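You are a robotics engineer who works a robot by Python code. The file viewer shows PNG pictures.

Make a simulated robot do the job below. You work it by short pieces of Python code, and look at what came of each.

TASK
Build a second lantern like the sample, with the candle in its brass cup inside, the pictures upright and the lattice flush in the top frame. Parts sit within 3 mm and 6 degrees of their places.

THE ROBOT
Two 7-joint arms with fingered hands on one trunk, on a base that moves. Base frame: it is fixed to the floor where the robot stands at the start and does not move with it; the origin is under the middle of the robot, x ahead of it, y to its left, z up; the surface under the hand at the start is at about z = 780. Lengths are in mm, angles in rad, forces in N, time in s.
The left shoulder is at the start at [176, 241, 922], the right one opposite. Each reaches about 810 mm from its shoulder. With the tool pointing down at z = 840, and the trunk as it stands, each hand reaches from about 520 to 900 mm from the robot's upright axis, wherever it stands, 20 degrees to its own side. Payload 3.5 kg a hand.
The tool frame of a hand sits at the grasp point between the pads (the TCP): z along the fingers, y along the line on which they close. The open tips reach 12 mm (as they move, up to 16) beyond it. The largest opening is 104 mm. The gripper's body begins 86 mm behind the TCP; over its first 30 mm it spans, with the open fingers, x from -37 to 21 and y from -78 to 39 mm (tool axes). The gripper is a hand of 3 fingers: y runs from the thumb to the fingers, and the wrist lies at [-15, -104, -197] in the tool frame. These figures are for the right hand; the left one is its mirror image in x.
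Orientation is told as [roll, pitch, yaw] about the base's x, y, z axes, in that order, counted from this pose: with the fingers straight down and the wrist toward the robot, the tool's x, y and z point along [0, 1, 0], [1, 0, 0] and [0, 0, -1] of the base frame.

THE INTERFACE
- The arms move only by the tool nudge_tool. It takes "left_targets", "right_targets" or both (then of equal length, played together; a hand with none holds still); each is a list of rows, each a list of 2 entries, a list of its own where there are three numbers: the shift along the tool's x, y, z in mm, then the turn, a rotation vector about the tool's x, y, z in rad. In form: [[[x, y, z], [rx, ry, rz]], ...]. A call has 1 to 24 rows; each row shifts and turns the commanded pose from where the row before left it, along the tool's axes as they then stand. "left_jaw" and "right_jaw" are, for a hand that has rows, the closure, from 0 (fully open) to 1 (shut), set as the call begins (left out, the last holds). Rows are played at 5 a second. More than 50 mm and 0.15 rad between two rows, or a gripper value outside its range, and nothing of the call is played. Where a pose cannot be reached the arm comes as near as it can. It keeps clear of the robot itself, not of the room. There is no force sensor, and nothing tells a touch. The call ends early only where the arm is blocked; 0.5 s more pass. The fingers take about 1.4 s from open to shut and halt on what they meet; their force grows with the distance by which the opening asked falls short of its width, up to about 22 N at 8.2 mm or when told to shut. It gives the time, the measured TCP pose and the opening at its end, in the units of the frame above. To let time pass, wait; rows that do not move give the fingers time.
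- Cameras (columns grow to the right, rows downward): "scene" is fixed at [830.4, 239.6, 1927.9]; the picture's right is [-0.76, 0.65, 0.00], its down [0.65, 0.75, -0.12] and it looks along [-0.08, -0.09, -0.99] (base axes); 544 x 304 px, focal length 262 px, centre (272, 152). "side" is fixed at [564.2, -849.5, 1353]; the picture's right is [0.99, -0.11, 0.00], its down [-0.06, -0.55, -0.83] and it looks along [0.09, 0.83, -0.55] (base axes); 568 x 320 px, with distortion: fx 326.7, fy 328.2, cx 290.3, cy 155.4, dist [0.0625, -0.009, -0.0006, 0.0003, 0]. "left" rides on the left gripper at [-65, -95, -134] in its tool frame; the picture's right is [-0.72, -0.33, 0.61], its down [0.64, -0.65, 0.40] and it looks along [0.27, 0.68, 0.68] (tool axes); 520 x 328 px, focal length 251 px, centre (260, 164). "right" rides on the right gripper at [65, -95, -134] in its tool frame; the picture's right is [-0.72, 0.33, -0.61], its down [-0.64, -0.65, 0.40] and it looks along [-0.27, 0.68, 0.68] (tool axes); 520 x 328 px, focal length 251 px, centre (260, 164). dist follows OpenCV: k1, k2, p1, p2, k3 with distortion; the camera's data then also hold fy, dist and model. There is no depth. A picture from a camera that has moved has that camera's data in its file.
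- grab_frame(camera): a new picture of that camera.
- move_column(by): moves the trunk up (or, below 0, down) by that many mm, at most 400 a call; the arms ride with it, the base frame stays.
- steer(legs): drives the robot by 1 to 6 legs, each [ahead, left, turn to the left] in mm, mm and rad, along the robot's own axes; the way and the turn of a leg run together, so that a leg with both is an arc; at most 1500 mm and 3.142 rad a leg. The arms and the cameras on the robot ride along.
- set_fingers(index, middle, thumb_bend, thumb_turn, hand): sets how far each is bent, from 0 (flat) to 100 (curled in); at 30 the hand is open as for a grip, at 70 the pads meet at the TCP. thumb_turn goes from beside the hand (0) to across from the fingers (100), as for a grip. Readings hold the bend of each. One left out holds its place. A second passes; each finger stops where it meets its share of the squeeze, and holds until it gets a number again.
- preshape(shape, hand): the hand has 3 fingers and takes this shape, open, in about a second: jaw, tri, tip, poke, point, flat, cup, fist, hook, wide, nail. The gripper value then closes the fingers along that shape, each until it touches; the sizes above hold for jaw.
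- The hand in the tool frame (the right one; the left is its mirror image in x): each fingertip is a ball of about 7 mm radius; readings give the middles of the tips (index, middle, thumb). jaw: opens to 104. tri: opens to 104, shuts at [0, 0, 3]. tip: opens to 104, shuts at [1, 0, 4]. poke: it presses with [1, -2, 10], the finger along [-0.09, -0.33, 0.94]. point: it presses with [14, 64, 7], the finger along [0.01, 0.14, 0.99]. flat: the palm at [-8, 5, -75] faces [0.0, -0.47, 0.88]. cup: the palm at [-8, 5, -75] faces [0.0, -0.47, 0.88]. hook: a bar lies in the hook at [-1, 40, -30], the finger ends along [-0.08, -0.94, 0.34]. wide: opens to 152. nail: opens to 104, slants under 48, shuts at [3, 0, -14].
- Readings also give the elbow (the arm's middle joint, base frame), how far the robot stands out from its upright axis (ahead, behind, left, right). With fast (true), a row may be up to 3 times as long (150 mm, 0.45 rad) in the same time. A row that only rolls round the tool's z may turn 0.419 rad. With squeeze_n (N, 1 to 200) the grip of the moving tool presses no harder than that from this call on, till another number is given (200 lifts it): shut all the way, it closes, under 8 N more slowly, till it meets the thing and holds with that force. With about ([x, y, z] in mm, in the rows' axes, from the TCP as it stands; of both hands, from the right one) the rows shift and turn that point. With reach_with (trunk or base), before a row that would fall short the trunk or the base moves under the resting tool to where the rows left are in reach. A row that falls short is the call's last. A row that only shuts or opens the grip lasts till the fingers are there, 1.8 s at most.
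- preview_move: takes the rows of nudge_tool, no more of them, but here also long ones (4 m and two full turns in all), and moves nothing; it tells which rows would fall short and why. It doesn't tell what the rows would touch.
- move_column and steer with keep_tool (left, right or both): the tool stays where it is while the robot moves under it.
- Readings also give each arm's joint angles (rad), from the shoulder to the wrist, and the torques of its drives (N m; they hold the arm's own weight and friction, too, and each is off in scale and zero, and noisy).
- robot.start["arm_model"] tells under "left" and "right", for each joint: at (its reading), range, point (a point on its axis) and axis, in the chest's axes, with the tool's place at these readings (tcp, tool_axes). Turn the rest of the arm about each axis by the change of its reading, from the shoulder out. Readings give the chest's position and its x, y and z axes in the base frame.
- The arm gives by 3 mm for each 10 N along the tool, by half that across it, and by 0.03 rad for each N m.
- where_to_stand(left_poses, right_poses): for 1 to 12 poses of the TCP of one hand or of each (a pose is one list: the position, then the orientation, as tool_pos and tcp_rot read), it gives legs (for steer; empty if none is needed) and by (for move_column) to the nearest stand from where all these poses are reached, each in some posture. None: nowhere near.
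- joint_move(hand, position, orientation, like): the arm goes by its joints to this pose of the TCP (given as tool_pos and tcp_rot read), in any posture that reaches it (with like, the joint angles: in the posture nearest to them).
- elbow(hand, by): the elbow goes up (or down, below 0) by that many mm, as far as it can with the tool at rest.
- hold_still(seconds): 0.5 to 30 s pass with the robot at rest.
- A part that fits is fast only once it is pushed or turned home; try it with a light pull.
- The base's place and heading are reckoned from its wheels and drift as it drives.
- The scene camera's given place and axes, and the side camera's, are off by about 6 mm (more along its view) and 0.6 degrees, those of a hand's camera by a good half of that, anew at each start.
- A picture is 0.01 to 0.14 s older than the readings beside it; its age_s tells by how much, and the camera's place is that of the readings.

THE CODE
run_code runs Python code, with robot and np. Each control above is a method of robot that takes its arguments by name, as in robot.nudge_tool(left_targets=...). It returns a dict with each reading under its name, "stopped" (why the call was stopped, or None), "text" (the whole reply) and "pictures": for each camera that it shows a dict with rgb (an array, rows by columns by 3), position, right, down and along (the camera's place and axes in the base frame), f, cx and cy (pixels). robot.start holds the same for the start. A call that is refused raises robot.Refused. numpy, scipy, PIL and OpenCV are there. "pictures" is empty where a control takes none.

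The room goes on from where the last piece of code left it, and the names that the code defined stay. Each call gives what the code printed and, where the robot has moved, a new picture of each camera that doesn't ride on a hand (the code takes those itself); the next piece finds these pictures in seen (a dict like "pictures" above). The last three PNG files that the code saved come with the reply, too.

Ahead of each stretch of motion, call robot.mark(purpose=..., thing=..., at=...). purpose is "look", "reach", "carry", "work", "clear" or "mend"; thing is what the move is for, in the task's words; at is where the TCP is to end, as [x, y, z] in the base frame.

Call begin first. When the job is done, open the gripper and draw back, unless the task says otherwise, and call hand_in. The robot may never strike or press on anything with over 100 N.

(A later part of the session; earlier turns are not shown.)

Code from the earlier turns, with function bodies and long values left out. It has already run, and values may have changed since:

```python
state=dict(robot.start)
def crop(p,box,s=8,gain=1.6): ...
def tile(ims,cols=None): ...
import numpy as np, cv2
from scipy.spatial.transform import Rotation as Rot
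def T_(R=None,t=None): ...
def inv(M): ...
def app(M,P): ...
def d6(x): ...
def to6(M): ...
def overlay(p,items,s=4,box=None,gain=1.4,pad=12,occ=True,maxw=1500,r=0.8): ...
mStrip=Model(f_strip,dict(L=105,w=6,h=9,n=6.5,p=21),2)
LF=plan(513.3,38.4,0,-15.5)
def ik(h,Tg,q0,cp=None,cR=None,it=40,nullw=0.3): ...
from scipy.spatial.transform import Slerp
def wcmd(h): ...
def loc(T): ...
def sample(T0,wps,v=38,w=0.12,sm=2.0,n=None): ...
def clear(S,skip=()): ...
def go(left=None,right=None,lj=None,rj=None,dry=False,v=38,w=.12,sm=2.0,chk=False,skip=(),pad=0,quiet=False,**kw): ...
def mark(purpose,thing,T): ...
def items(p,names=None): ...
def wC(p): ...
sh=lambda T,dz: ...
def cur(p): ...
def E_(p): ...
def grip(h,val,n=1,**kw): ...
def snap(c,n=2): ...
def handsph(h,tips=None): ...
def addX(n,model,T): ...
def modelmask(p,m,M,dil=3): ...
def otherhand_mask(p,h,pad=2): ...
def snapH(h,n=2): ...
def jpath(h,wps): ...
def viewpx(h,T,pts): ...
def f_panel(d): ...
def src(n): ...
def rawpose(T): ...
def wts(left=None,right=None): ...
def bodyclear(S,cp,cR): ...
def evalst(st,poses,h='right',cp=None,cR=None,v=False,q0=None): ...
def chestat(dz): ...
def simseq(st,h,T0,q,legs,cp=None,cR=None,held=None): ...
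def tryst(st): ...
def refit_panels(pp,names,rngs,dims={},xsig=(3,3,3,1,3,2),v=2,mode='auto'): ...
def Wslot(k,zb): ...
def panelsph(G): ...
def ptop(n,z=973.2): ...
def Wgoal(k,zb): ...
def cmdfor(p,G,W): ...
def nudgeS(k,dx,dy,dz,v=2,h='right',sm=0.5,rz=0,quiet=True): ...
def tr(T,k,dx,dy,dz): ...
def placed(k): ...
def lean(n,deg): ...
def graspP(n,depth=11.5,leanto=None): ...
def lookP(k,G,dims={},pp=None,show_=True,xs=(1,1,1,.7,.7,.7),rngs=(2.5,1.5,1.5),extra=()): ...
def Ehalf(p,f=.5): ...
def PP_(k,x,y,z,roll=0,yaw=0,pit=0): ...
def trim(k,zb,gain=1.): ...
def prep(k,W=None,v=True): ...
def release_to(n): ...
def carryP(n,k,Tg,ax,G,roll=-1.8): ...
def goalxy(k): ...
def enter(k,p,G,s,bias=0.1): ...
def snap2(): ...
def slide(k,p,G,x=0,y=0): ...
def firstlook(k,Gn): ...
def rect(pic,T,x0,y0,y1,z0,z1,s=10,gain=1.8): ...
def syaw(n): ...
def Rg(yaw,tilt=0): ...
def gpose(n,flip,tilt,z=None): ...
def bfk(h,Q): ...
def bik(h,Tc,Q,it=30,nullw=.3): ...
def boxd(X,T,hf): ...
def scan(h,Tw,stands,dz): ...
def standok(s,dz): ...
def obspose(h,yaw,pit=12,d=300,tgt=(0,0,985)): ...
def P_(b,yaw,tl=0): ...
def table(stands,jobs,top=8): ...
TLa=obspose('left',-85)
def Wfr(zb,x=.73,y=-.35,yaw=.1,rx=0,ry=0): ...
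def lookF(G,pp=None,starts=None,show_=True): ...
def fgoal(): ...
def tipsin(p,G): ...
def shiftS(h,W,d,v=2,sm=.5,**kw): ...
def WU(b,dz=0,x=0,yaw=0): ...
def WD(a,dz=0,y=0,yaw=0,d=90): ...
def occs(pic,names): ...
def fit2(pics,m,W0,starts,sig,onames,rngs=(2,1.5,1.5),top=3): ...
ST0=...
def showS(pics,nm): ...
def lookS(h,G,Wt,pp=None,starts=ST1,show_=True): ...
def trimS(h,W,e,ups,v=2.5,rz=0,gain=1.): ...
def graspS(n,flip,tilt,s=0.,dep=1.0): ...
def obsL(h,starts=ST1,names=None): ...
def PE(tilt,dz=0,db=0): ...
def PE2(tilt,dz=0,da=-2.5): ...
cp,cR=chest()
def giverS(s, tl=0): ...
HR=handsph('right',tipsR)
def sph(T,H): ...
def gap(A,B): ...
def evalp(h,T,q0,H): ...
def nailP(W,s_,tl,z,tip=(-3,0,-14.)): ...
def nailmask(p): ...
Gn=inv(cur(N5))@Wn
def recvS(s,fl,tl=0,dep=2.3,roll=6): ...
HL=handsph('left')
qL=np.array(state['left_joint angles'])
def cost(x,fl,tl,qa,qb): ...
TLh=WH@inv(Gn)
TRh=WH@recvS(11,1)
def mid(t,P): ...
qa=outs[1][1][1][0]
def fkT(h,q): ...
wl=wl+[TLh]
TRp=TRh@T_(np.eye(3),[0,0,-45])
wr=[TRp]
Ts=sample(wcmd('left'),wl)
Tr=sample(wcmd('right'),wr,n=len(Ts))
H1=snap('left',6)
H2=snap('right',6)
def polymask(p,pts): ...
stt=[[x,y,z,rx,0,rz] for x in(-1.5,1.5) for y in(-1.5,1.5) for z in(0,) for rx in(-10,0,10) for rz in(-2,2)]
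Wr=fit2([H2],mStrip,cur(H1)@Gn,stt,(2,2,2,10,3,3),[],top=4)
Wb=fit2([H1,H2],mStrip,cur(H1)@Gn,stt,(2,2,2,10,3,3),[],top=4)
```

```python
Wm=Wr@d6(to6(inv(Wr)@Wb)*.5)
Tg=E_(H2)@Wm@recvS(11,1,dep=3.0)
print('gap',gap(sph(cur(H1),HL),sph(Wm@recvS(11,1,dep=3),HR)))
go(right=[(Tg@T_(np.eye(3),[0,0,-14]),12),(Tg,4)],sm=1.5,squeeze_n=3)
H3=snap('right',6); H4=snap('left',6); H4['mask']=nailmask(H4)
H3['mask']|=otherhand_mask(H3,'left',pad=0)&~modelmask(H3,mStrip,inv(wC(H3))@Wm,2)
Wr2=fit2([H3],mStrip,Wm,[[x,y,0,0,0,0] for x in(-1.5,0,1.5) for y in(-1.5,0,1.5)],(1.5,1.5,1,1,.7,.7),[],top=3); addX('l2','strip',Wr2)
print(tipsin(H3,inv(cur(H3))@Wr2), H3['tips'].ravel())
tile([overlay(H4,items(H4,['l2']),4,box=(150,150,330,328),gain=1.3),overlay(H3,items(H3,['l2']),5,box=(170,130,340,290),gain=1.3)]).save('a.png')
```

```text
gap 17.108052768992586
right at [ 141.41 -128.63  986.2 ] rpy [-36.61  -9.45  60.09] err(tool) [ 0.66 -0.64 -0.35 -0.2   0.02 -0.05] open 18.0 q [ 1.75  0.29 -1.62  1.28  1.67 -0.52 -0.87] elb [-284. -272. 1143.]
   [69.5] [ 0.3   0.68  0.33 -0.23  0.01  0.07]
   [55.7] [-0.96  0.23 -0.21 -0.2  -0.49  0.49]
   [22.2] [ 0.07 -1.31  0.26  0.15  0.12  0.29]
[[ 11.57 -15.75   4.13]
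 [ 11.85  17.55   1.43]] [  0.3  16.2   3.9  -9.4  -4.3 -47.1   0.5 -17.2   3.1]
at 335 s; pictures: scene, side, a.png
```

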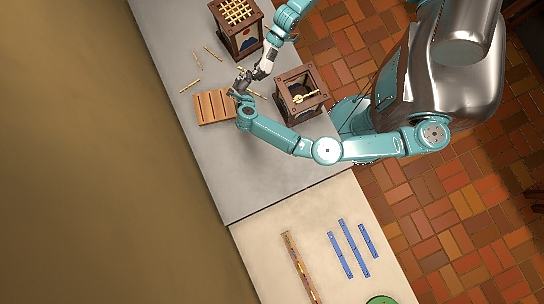

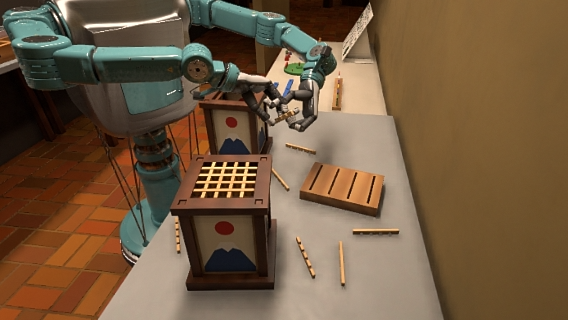

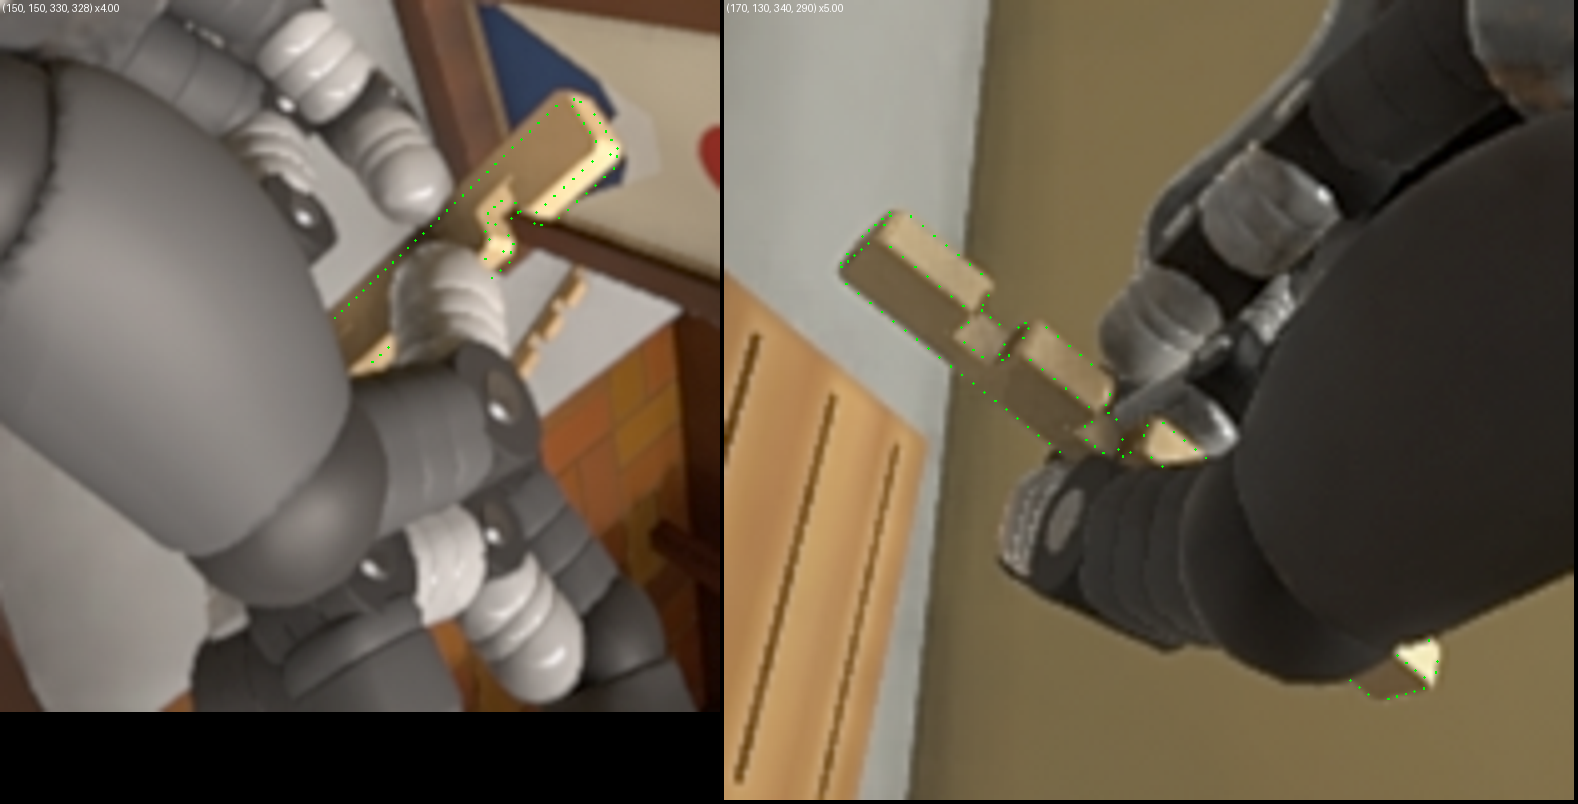

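```python
grip('right',1.0,squeeze_n=3)
H5=snap('right',6)
Wr3=fit2([H5],mStrip,Wr2,[[x,y,0,0,0,0] for x in(-1,0,1) for y in(-1,0,1)],(1.5,1.5,1,2,.7,.7),[],top=2); addX('l2','strip',Wr3)
print(tipsin(H5,inv(cur(H5))@Wr3))
overlay(H5,items(H5,['l2']),5,box=(170,130,340,290),gain=1.3).save('a.png')
```

```text
right at [ 141.5  -128.92  986.4 ] rpy [-36.61  -9.45  60.09] err(tool) [ 0.34 -0.81 -0.4  -0.2   0.02 -0.05] open 0.0 q [ 1.75  0.29 -1.62  1.28  1.67 -0.52 -0.87] elb [-284. -272. 1143.]
tips [  1.1   7.9   4.8  -8.9  -4.4 -50.7  -0.2  -7.4   4.1] bend [67.0, 95.0, 70.0, 100.0]
   [70.7] [ 0.52  0.62 -0.05 -0.1   0.8   1.01]
   [58.3] [-0.46  0.18 -0.57  0.07  0.51  1.24]
[[11.42 -8.28  2.54]
 [10.44  7.03  1.66]]
at 336 s; pictures: scene, side, a.png
```

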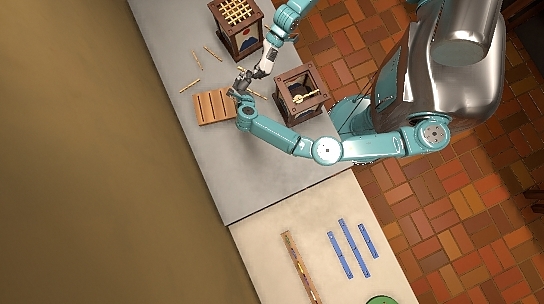

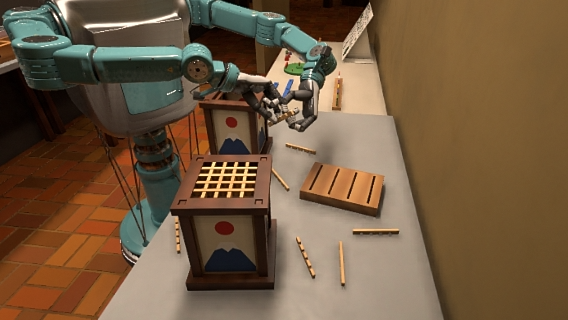

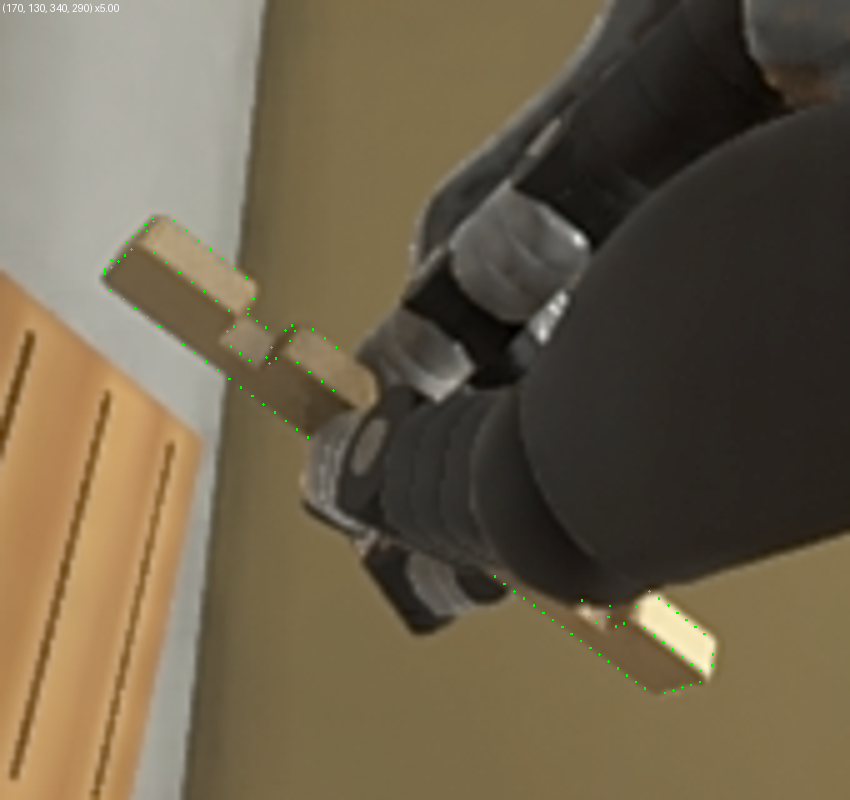

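```python
grip('left',0.72,n=2)
H6=snap('right',6)
Wr4=fit2([H6],mStrip,Wr3,[[x,y,0,rx,0,0] for x in(-1,1) for y in(-1,1) for rx in(-6,0,6)],(1.5,1.5,1,4,1.5,1.5),[],top=2); addX('l2','strip',Wr4)
G2=inv(cur(H6))@Wr4; print(tipsin(H6,G2), to6(G2@inv(inv(recvS(11,1,dep=3)))))
overlay(H6,items(H6,['l2']),5,box=(170,130,340,290),gain=1.3).save('a.png')
qL=np.array(state['left_joint angles']); qR=np.array(state['right_joint angles'])
print(to6(loc(TLa)))
qo,e,m,pts=ik('left',TLa,[1.5,1.2,-1.4,2,1.7,-.5,-1.],cp,cR); print(qo,e,m.min())
Thov=WU(11,22,yaw=180)@inv(G2); print(to6(loc(Thov)),loc(Thov)[:3,:3].round(2))
qh,e,m,pts=ik('right',Thov,qR,cp,cR); print(qh,e,m.min())
```

```text
left at [ 160.67 -149.45  995.3 ] rpy [-85.49  54.6  -38.92] err(tool) [-0.66  0.85  0.18  0.03  0.07  0.03] open 29.2 q [ 1.6   0.37 -1.48  0.74  2.41 -1.    1.12] elb [  56.  251. 1107.]
tips [ -1.9  21.7 -13.1   9.2  -3.9 -46.3  -2.5 -23.1 -15.3] bend [70.0, 93.0, 50.0, 100.0]
   [60.3] [ 1.17 -1.24 -0.52 -0.31  1.56  1.54]
   [48.5] [ 1.22 -0.81 -0.48 -1.72  1.35  1.19]
[[10.17 -7.42  3.33]
 [ 9.63  7.92  2.5 ]] [ 1.68  0.38  1.09 -0.42 -1.94 -2.92]
[ 105.45  103.34 1081.79  167.85    7.33    0.77]
[ 1.83  1.21 -1.29  1.97  1.84 -1.03 -0.12] 4.546875470122799e-13 0.5434668008102046
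[  -8.51    9.42 1013.39   -4.32 -177.7    -8.69] [[-1.    0.05 -0.03]
 [ 0.05  0.99  0.1 ]
 [ 0.04  0.1  -0.99]]
[ 1.78  0.1  -1.42  1.2   2.19 -1.35 -1.02] 2.2755544284607015e-13 0.5023600728234232
at 338 s; pictures: scene, side, a.png
```

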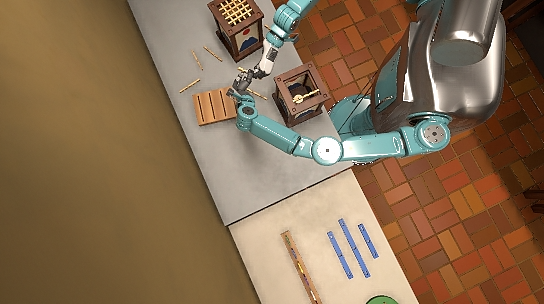

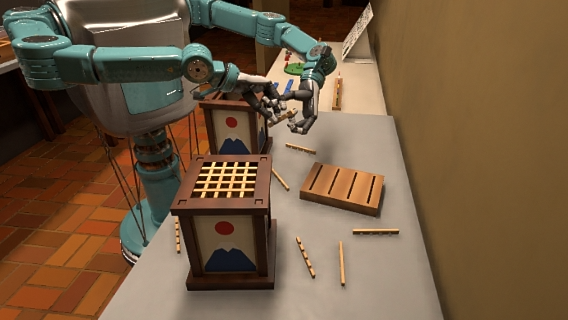

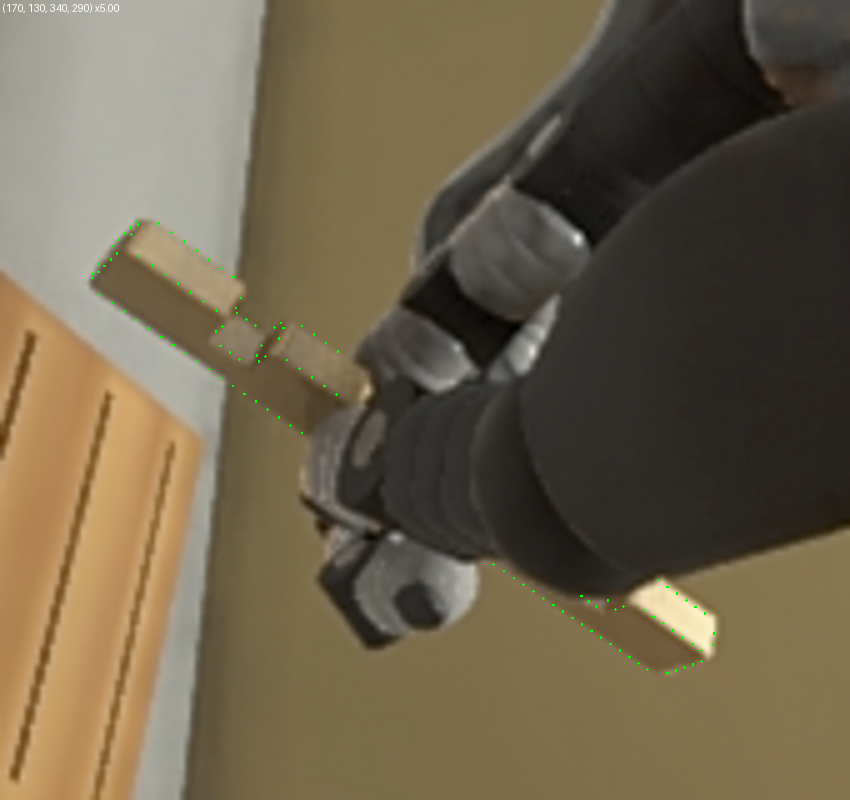

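```python
T1=wcmd('left')@T_(np.eye(3),[0,0,-45]); q1=ik('left',T1,qL,cp,cR,it=10,nullw=.05)[0]
wl=[(T1,15)]
for t in(.2,.4,.6,.8):
    q=q1*(1-t)+qo*t; T=sh(fkT('left',q),35*np.sin(np.pi*t)); wl.append(T); print(loc(T)[:3,3].round(0))
wl.append(TLa)
TR0=wcmd('right'); Thov=WU(11,17,yaw=180)@inv(G2)
slr=Slerp([0,1],Rot.from_matrix([TR0[:3,:3],Thov[:3,:3]]))
wr=[(TR0@T_(np.eye(3),[0,0,-3]),1),(T_(slr(.35).as_matrix(),app(LF,np.array([125,-125,1045.]))),20),(T_(slr(.85).as_matrix(),app(LF,np.array([40,-45,1052.]))),25),(sh(Thov,22),25),(Thov,10)]
go(left=wl,right=wr,dry=True)
n=max(len(sample(wcmd('left'),wl)),len(sample(TR0,wr))); Ts=sample(wcmd('left'),wl,n=n); Tr=sample(TR0,wr,n=n); HL=handsph('left')
SS=lambda U:np.c_[app(U@G2,[[s,0,0] for s in np.linspace(-53,53,9)]),[6]*9]
print([round(min(v.min() for v in clear(SS(U)).values())) for U in Tr])
print([round(gap(SS(U),sph(T,HL))) for T,U in zip(Ts,Tr)])
```

```text
[ 175.  -76. 1044.]
[ 158.  -32. 1077.]
[ 141.   15. 1093.]
[ 124.   60. 1093.]
left 23 rows ikerr 0 margin (np.float64(0.48), 5, 0) q [ 1.71  1.21 -1.15  1.97  1.81 -1.08 -0.11] elb [  30.  496. 1152.] {}
right 23 rows ikerr 0 margin (np.float64(0.48), 2, 13) q [ 1.76  0.1  -1.41  1.21  2.17 -1.35 -1.01] elb [-245. -227. 1153.] {('lantern', 'hand'): (6, 22, 20)}
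arm-arm 18.0
every row is in reach
[42, 42, 42, 41, 39, 36, 32, 31, 31, 32, 31, 33, 37, 40, 41, 40, 36, 31, 25, 19, 11, 7, 5]
[10, 16, 28, 38, 43, 48, 53, 60, 64, 66, 66, 67, 70, 74, 80, 86, 93, 100, 105, 110, 114, 118, 120]
at 338 s; pictures: scene, side
```

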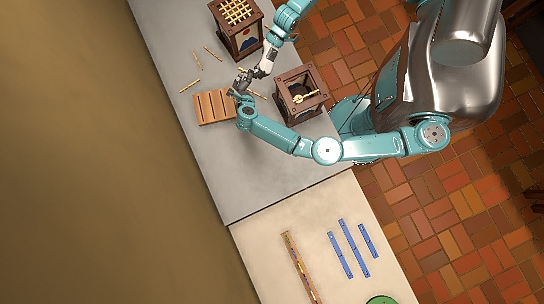

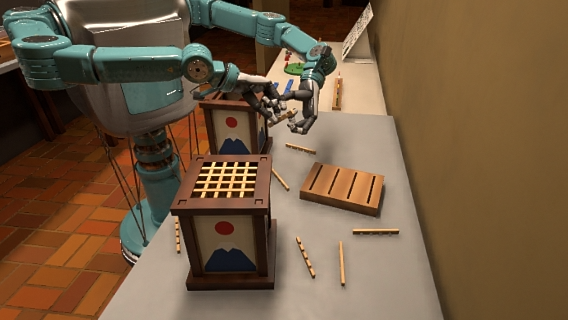

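```python
mark('carry','notch-up lattice strip',WU(11,0,yaw=180)@inv(G2))
go(left=wl,right=wr,w=.11)
h='right'; gf=lambda:WU(11,yaw=180)
p,q,G2=lookS(h,G2,gf,starts=ST0)
crop(q,(0,0,520,328),2,1.3).save('b.png')
```

```text
left at [ 106.02  101.13 1081.2 ] rpy [  0.06 -12.26 -84.98] err(tool) [ 0.37  2.07  1.05 -0.26  0.06 -0.02] open 29.2 q [ 1.84  1.22 -1.31  1.97  1.84 -1.02 -0.13] elb [  30.  502. 1162.]
right at [  -9.28   10.57 1007.4 ] rpy [ 2.01 -5.84 87.25] err(tool) [ 0.79  1.    1.12 -0.29 -0.16 -0.15] open 0.0 q [ 1.78  0.11 -1.45  1.21  2.21 -1.32 -1.03] elb [-250. -225. 1158.]
   [66.8 70.3] [-0.29 -0.43 -0.48 -0.78  0.53  0.52]
   [41.7 74.5] [-0.51 -1.12  0.17 -1.51 -0.18 -0.21]
   [44.5 68.4] [-0.27 -0.87 -0.05 -0.89  1.16  1.26]
track [ 0.98  0.88  1.33 -0.26 -0.08 -0.11] top [  0.57  -0.79 990.03  -0.02  -0.04   0.04]
strip vs goal (along, across, up, roll, pitch, yaw) [ 0.41 -1.7  15.34 -1.07  0.64  0.6 ] sd [0.08 0.07 0.08 0.67 0.12 0.1 ] | tips [10.36 -7.14  3.8   9.96  8.21  3.18]
at 343 s; pictures: scene, side, a.png, b.png
```

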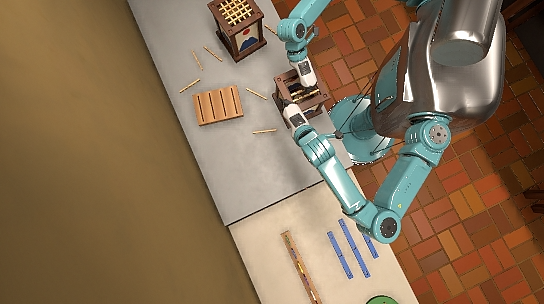

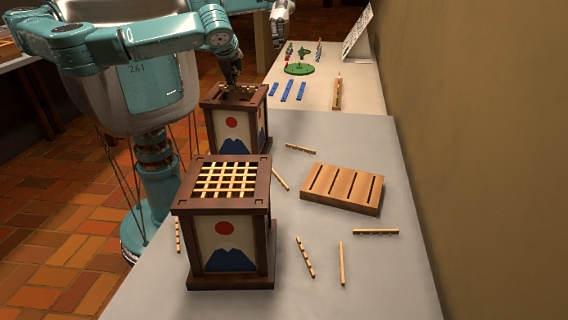

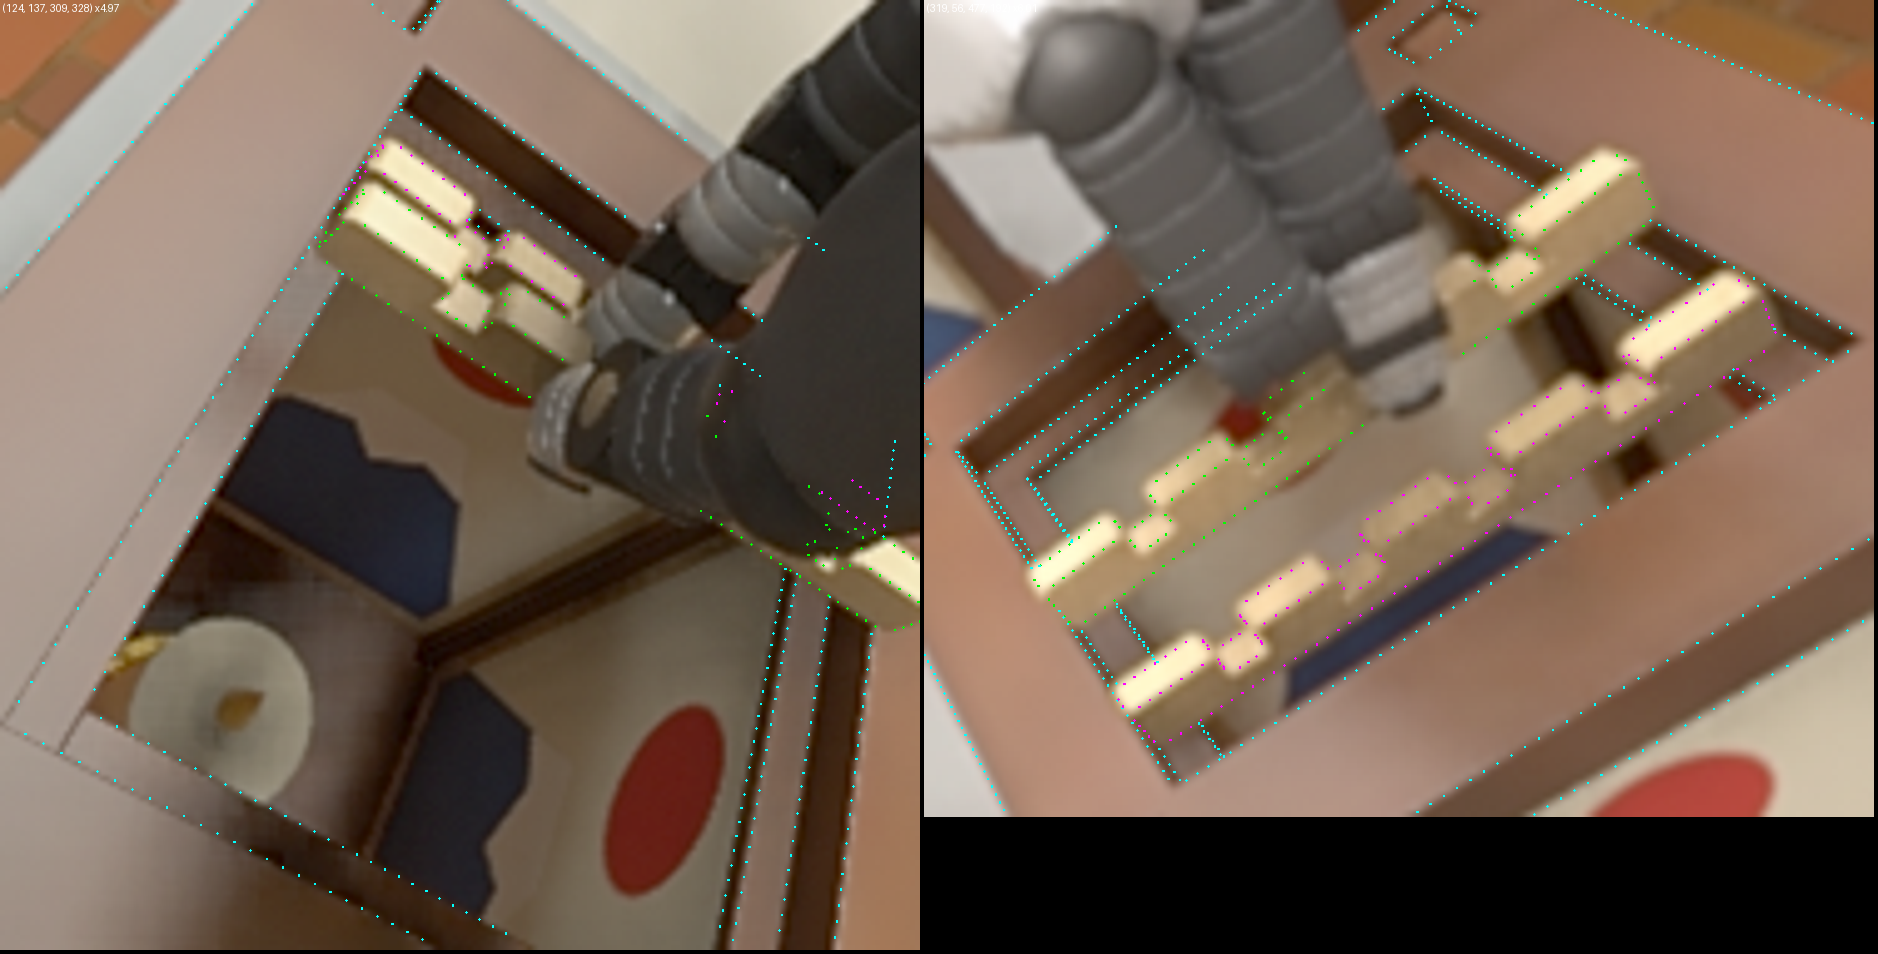

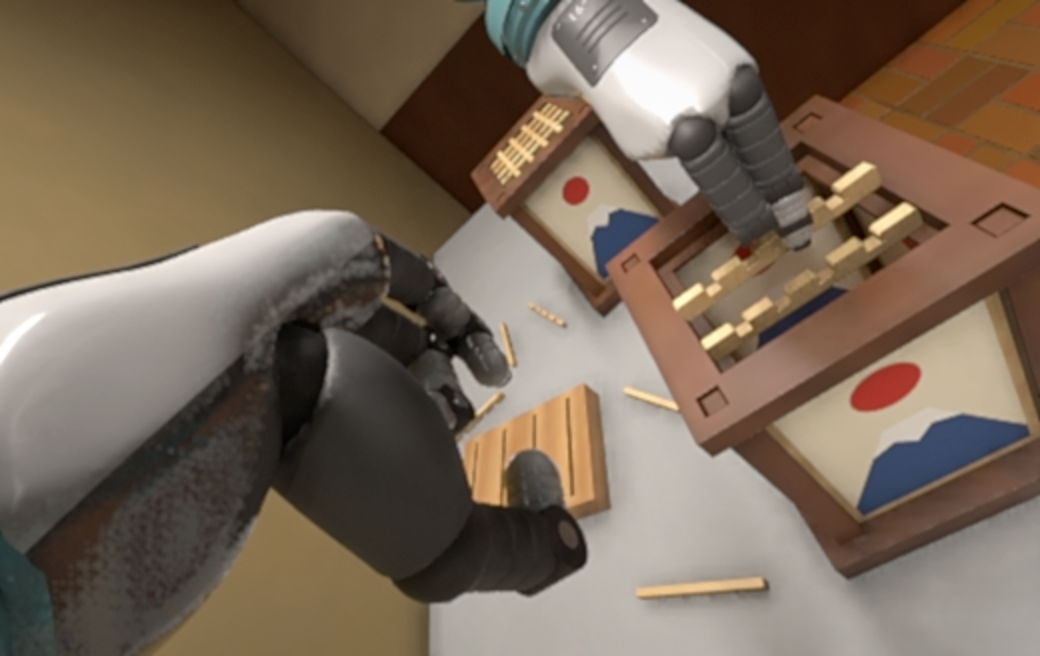

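```python
go(right=[(E_(p)@WU(11,12.8,yaw=180)@inv(G2),2)],sm=.5,quiet=True)
p,q,G2=lookS(h,G2,gf)
```

```text
[65.1 72. ] [-0.   -0.11 -0.08 -0.32  0.05 -0.02]
track [ 0.59  0.55  0.66 -0.19 -0.15 -0.14] top [  0.56  -0.77 990.03  -0.01  -0.05  -0.01]
strip vs goal (along, across, up, roll, pitch, yaw) [-0.4   0.33 13.35 -0.25  0.11  0.06] sd [0.08 0.07 0.08 0.69 0.12 0.1 ] | tips [10.36 -7.05  3.85  9.96  8.31  3.32]
at 344 s; pictures: scene, side, a.png
```

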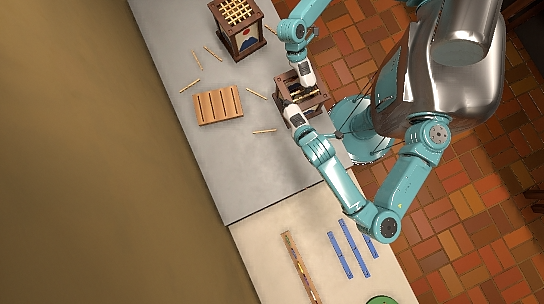

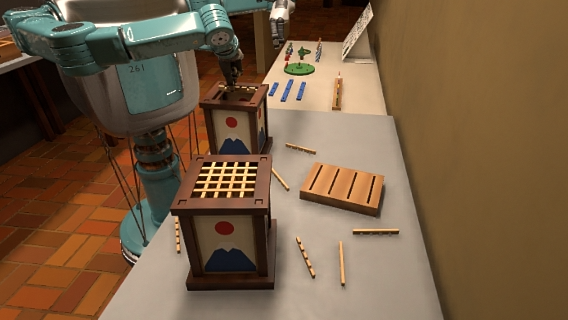

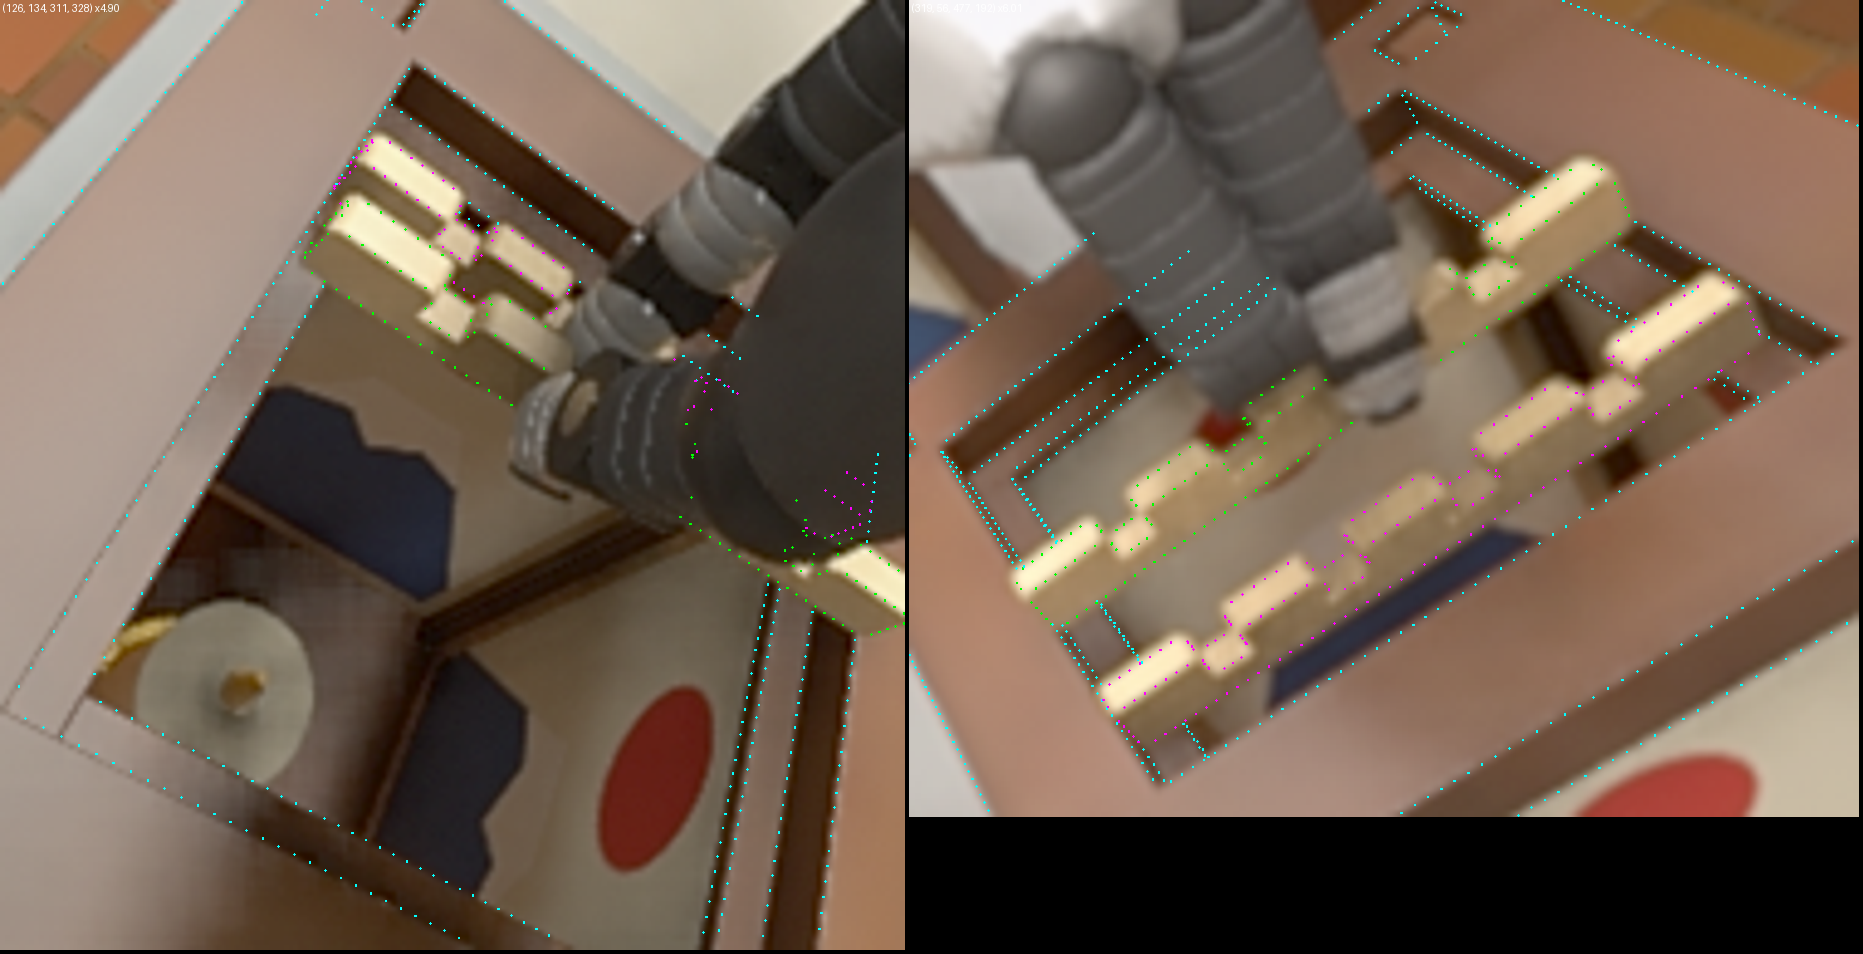

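```python
e=lookS.e.copy(); e[0]+=.1
trimS(h,gf(),e,[12.4,1.8])
p,q,G2=lookS(h,G2,gf)
```

```text
[56.3 69.3] [-0.04 -0.02  0.06 -0.39 -0.05  0.03]
track [ 0.98  1.32  0.31 -0.16 -0.15 -0.14] top [  0.57  -0.83 990.09  -0.02  -0.05   0.  ]
strip vs goal (along, across, up, roll, pitch, yaw) [ 0.2  -0.84  2.22 -0.62  0.06  0.08] sd [0.08 0.08 0.08 0.75 0.13 0.1 ] | tips [10.4  -7.06  3.74 10.    8.3   3.31]
at 346 s; pictures: scene, side, a.png
```

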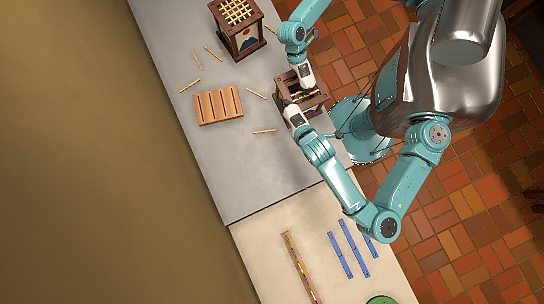

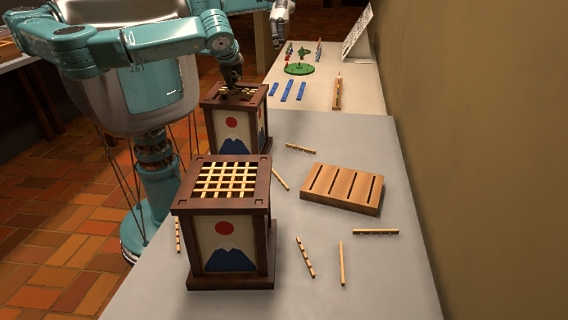

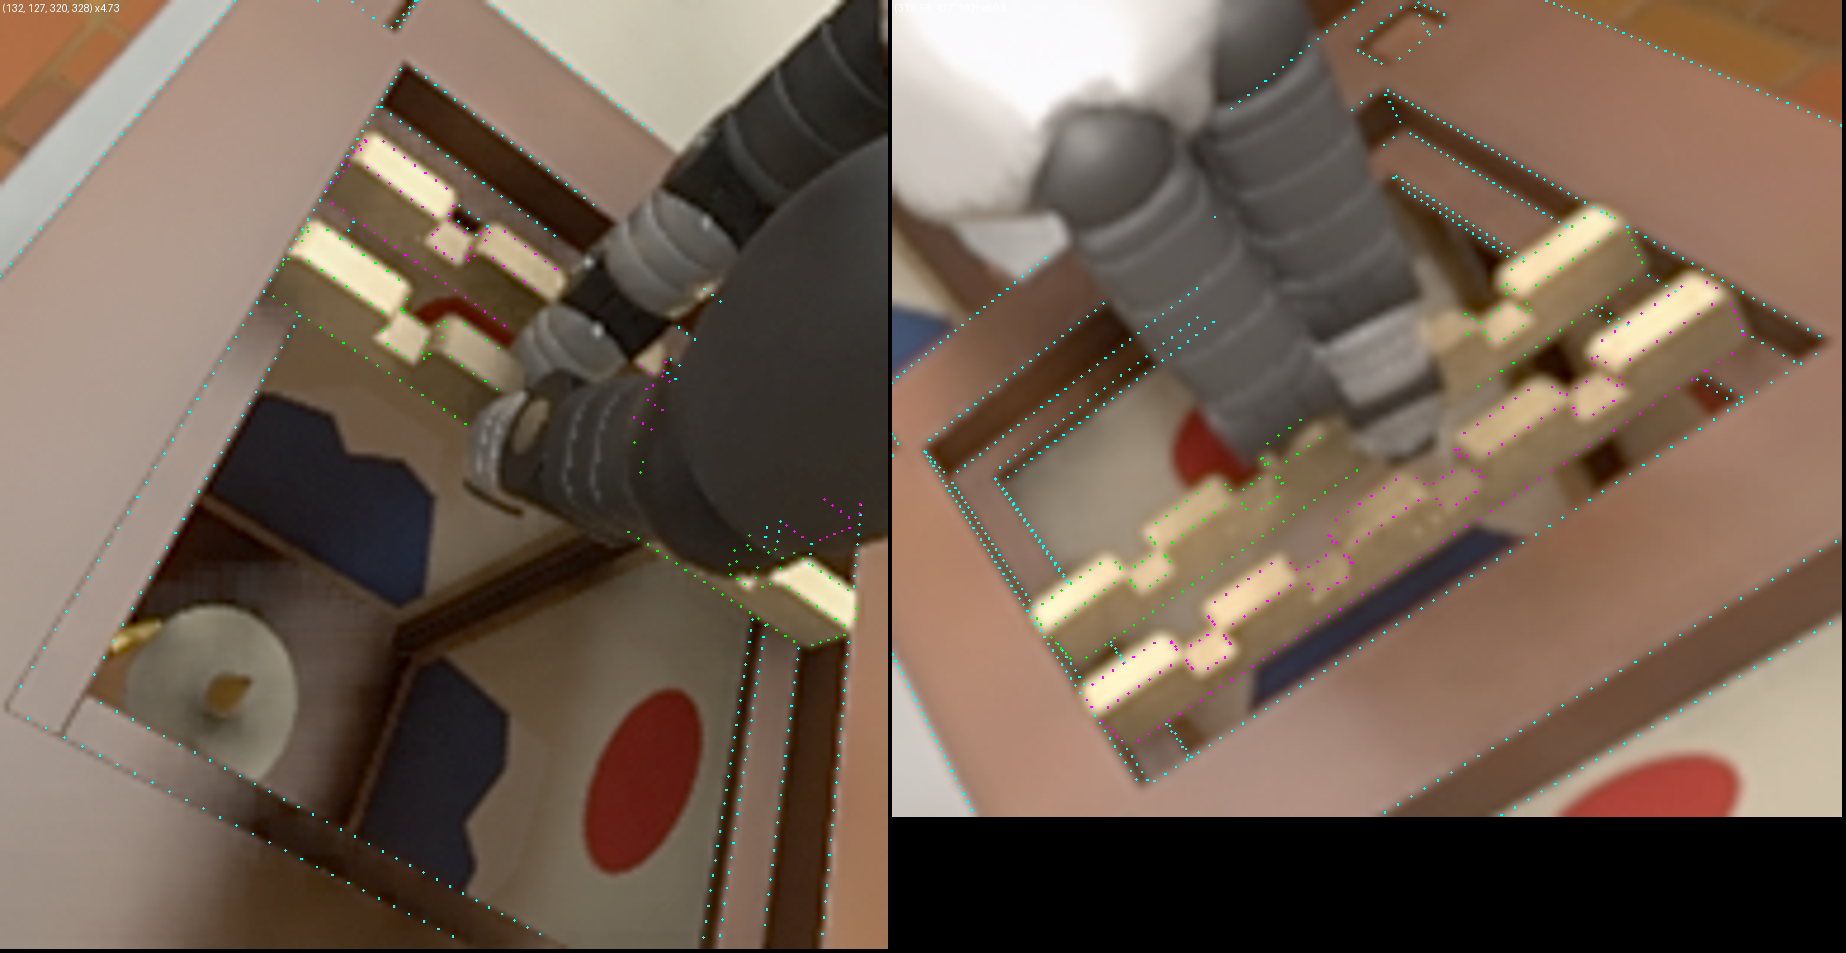

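```python
e=lookS.e.copy(); e[0]+=.1
trimS(h,gf(),e,[1.1],v=1.5,gain=.9)
p,q,G2=lookS(h,G2,gf)
```

```text
[59.5 69.4] [ 0.07 -0.02  0.04 -0.06  0.11  0.09]
track [ 0.35  1.29  0.8  -0.22 -0.12 -0.13] top [  0.64  -0.81 990.08  -0.01  -0.04   0.02]
strip vs goal (along, across, up, roll, pitch, yaw) [-0.53 -0.05  0.63 -0.72  0.16  0.14] sd [0.08 0.08 0.08 0.74 0.13 0.1 ] | tips [10.31 -7.06  3.72  9.94  8.3   3.3 ]
at 346 s; pictures: scene, side, a.png
```

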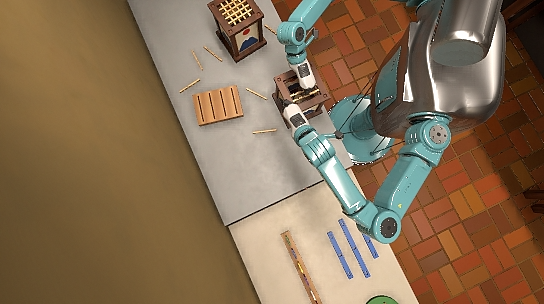

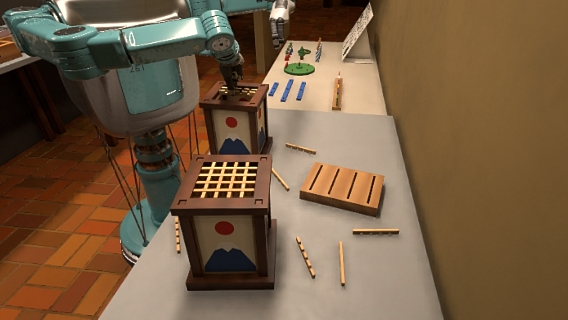

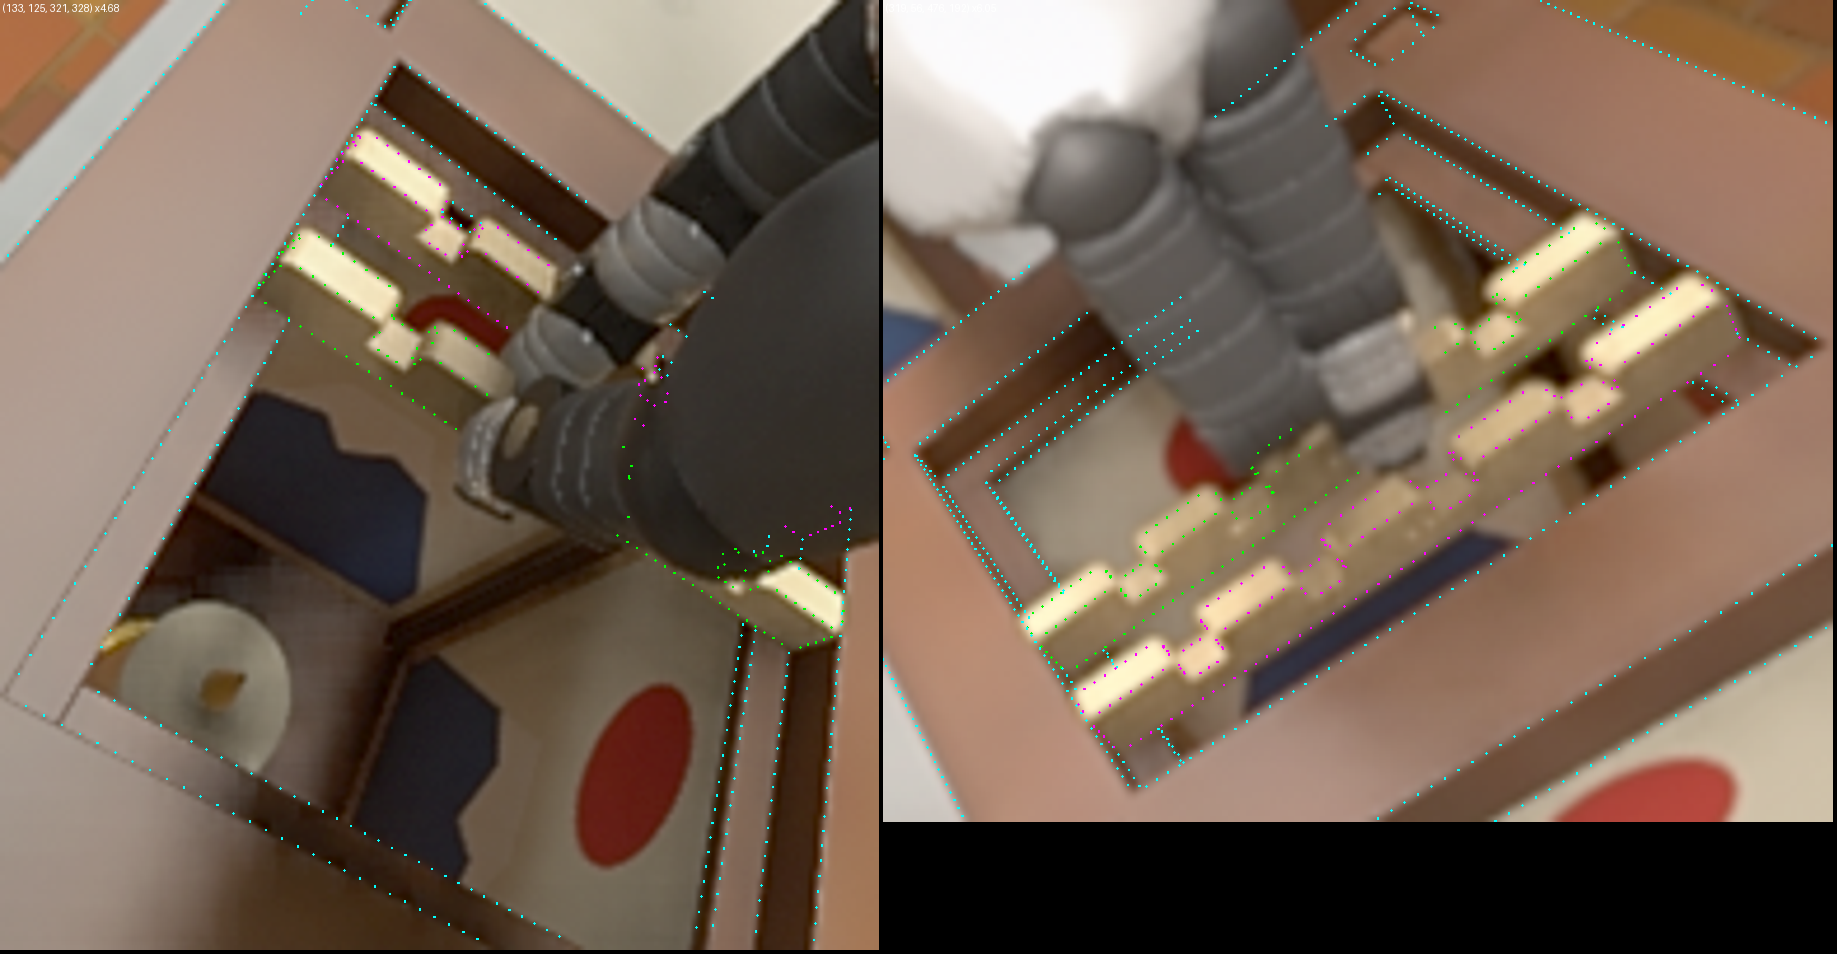

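```python
e=lookS.e.copy(); e[0]+=.25
trimS(h,gf(),e,[-0.1],v=1.5,gain=.8)
p,q,G2=lookS(h,G2,gf)
_=obsL('left')
```

```text
[56.5 71.5] [ 0.06  0.01  0.15  0.8  -0.19 -0.12]
track [ 0.16  1.64  0.64 -0.21 -0.16 -0.19] top [  0.64  -0.81 990.09  -0.01  -0.05   0.02]
strip vs goal (along, across, up, roll, pitch, yaw) [-0.47 -0.33  0.21  0.08 -0.    0.06] sd [0.08 0.08 0.08 0.74 0.12 0.1 ] | tips [10.27 -7.    3.63  9.87  8.35  3.  ]
   [100.3] [-0.13  0.76  0.    0.01 -0.    0.1 ]
U1 [ 0.39  0.28  0.33  0.01 -0.   -0.21]
at 347 s; pictures: scene, side, a.png, b.png
```

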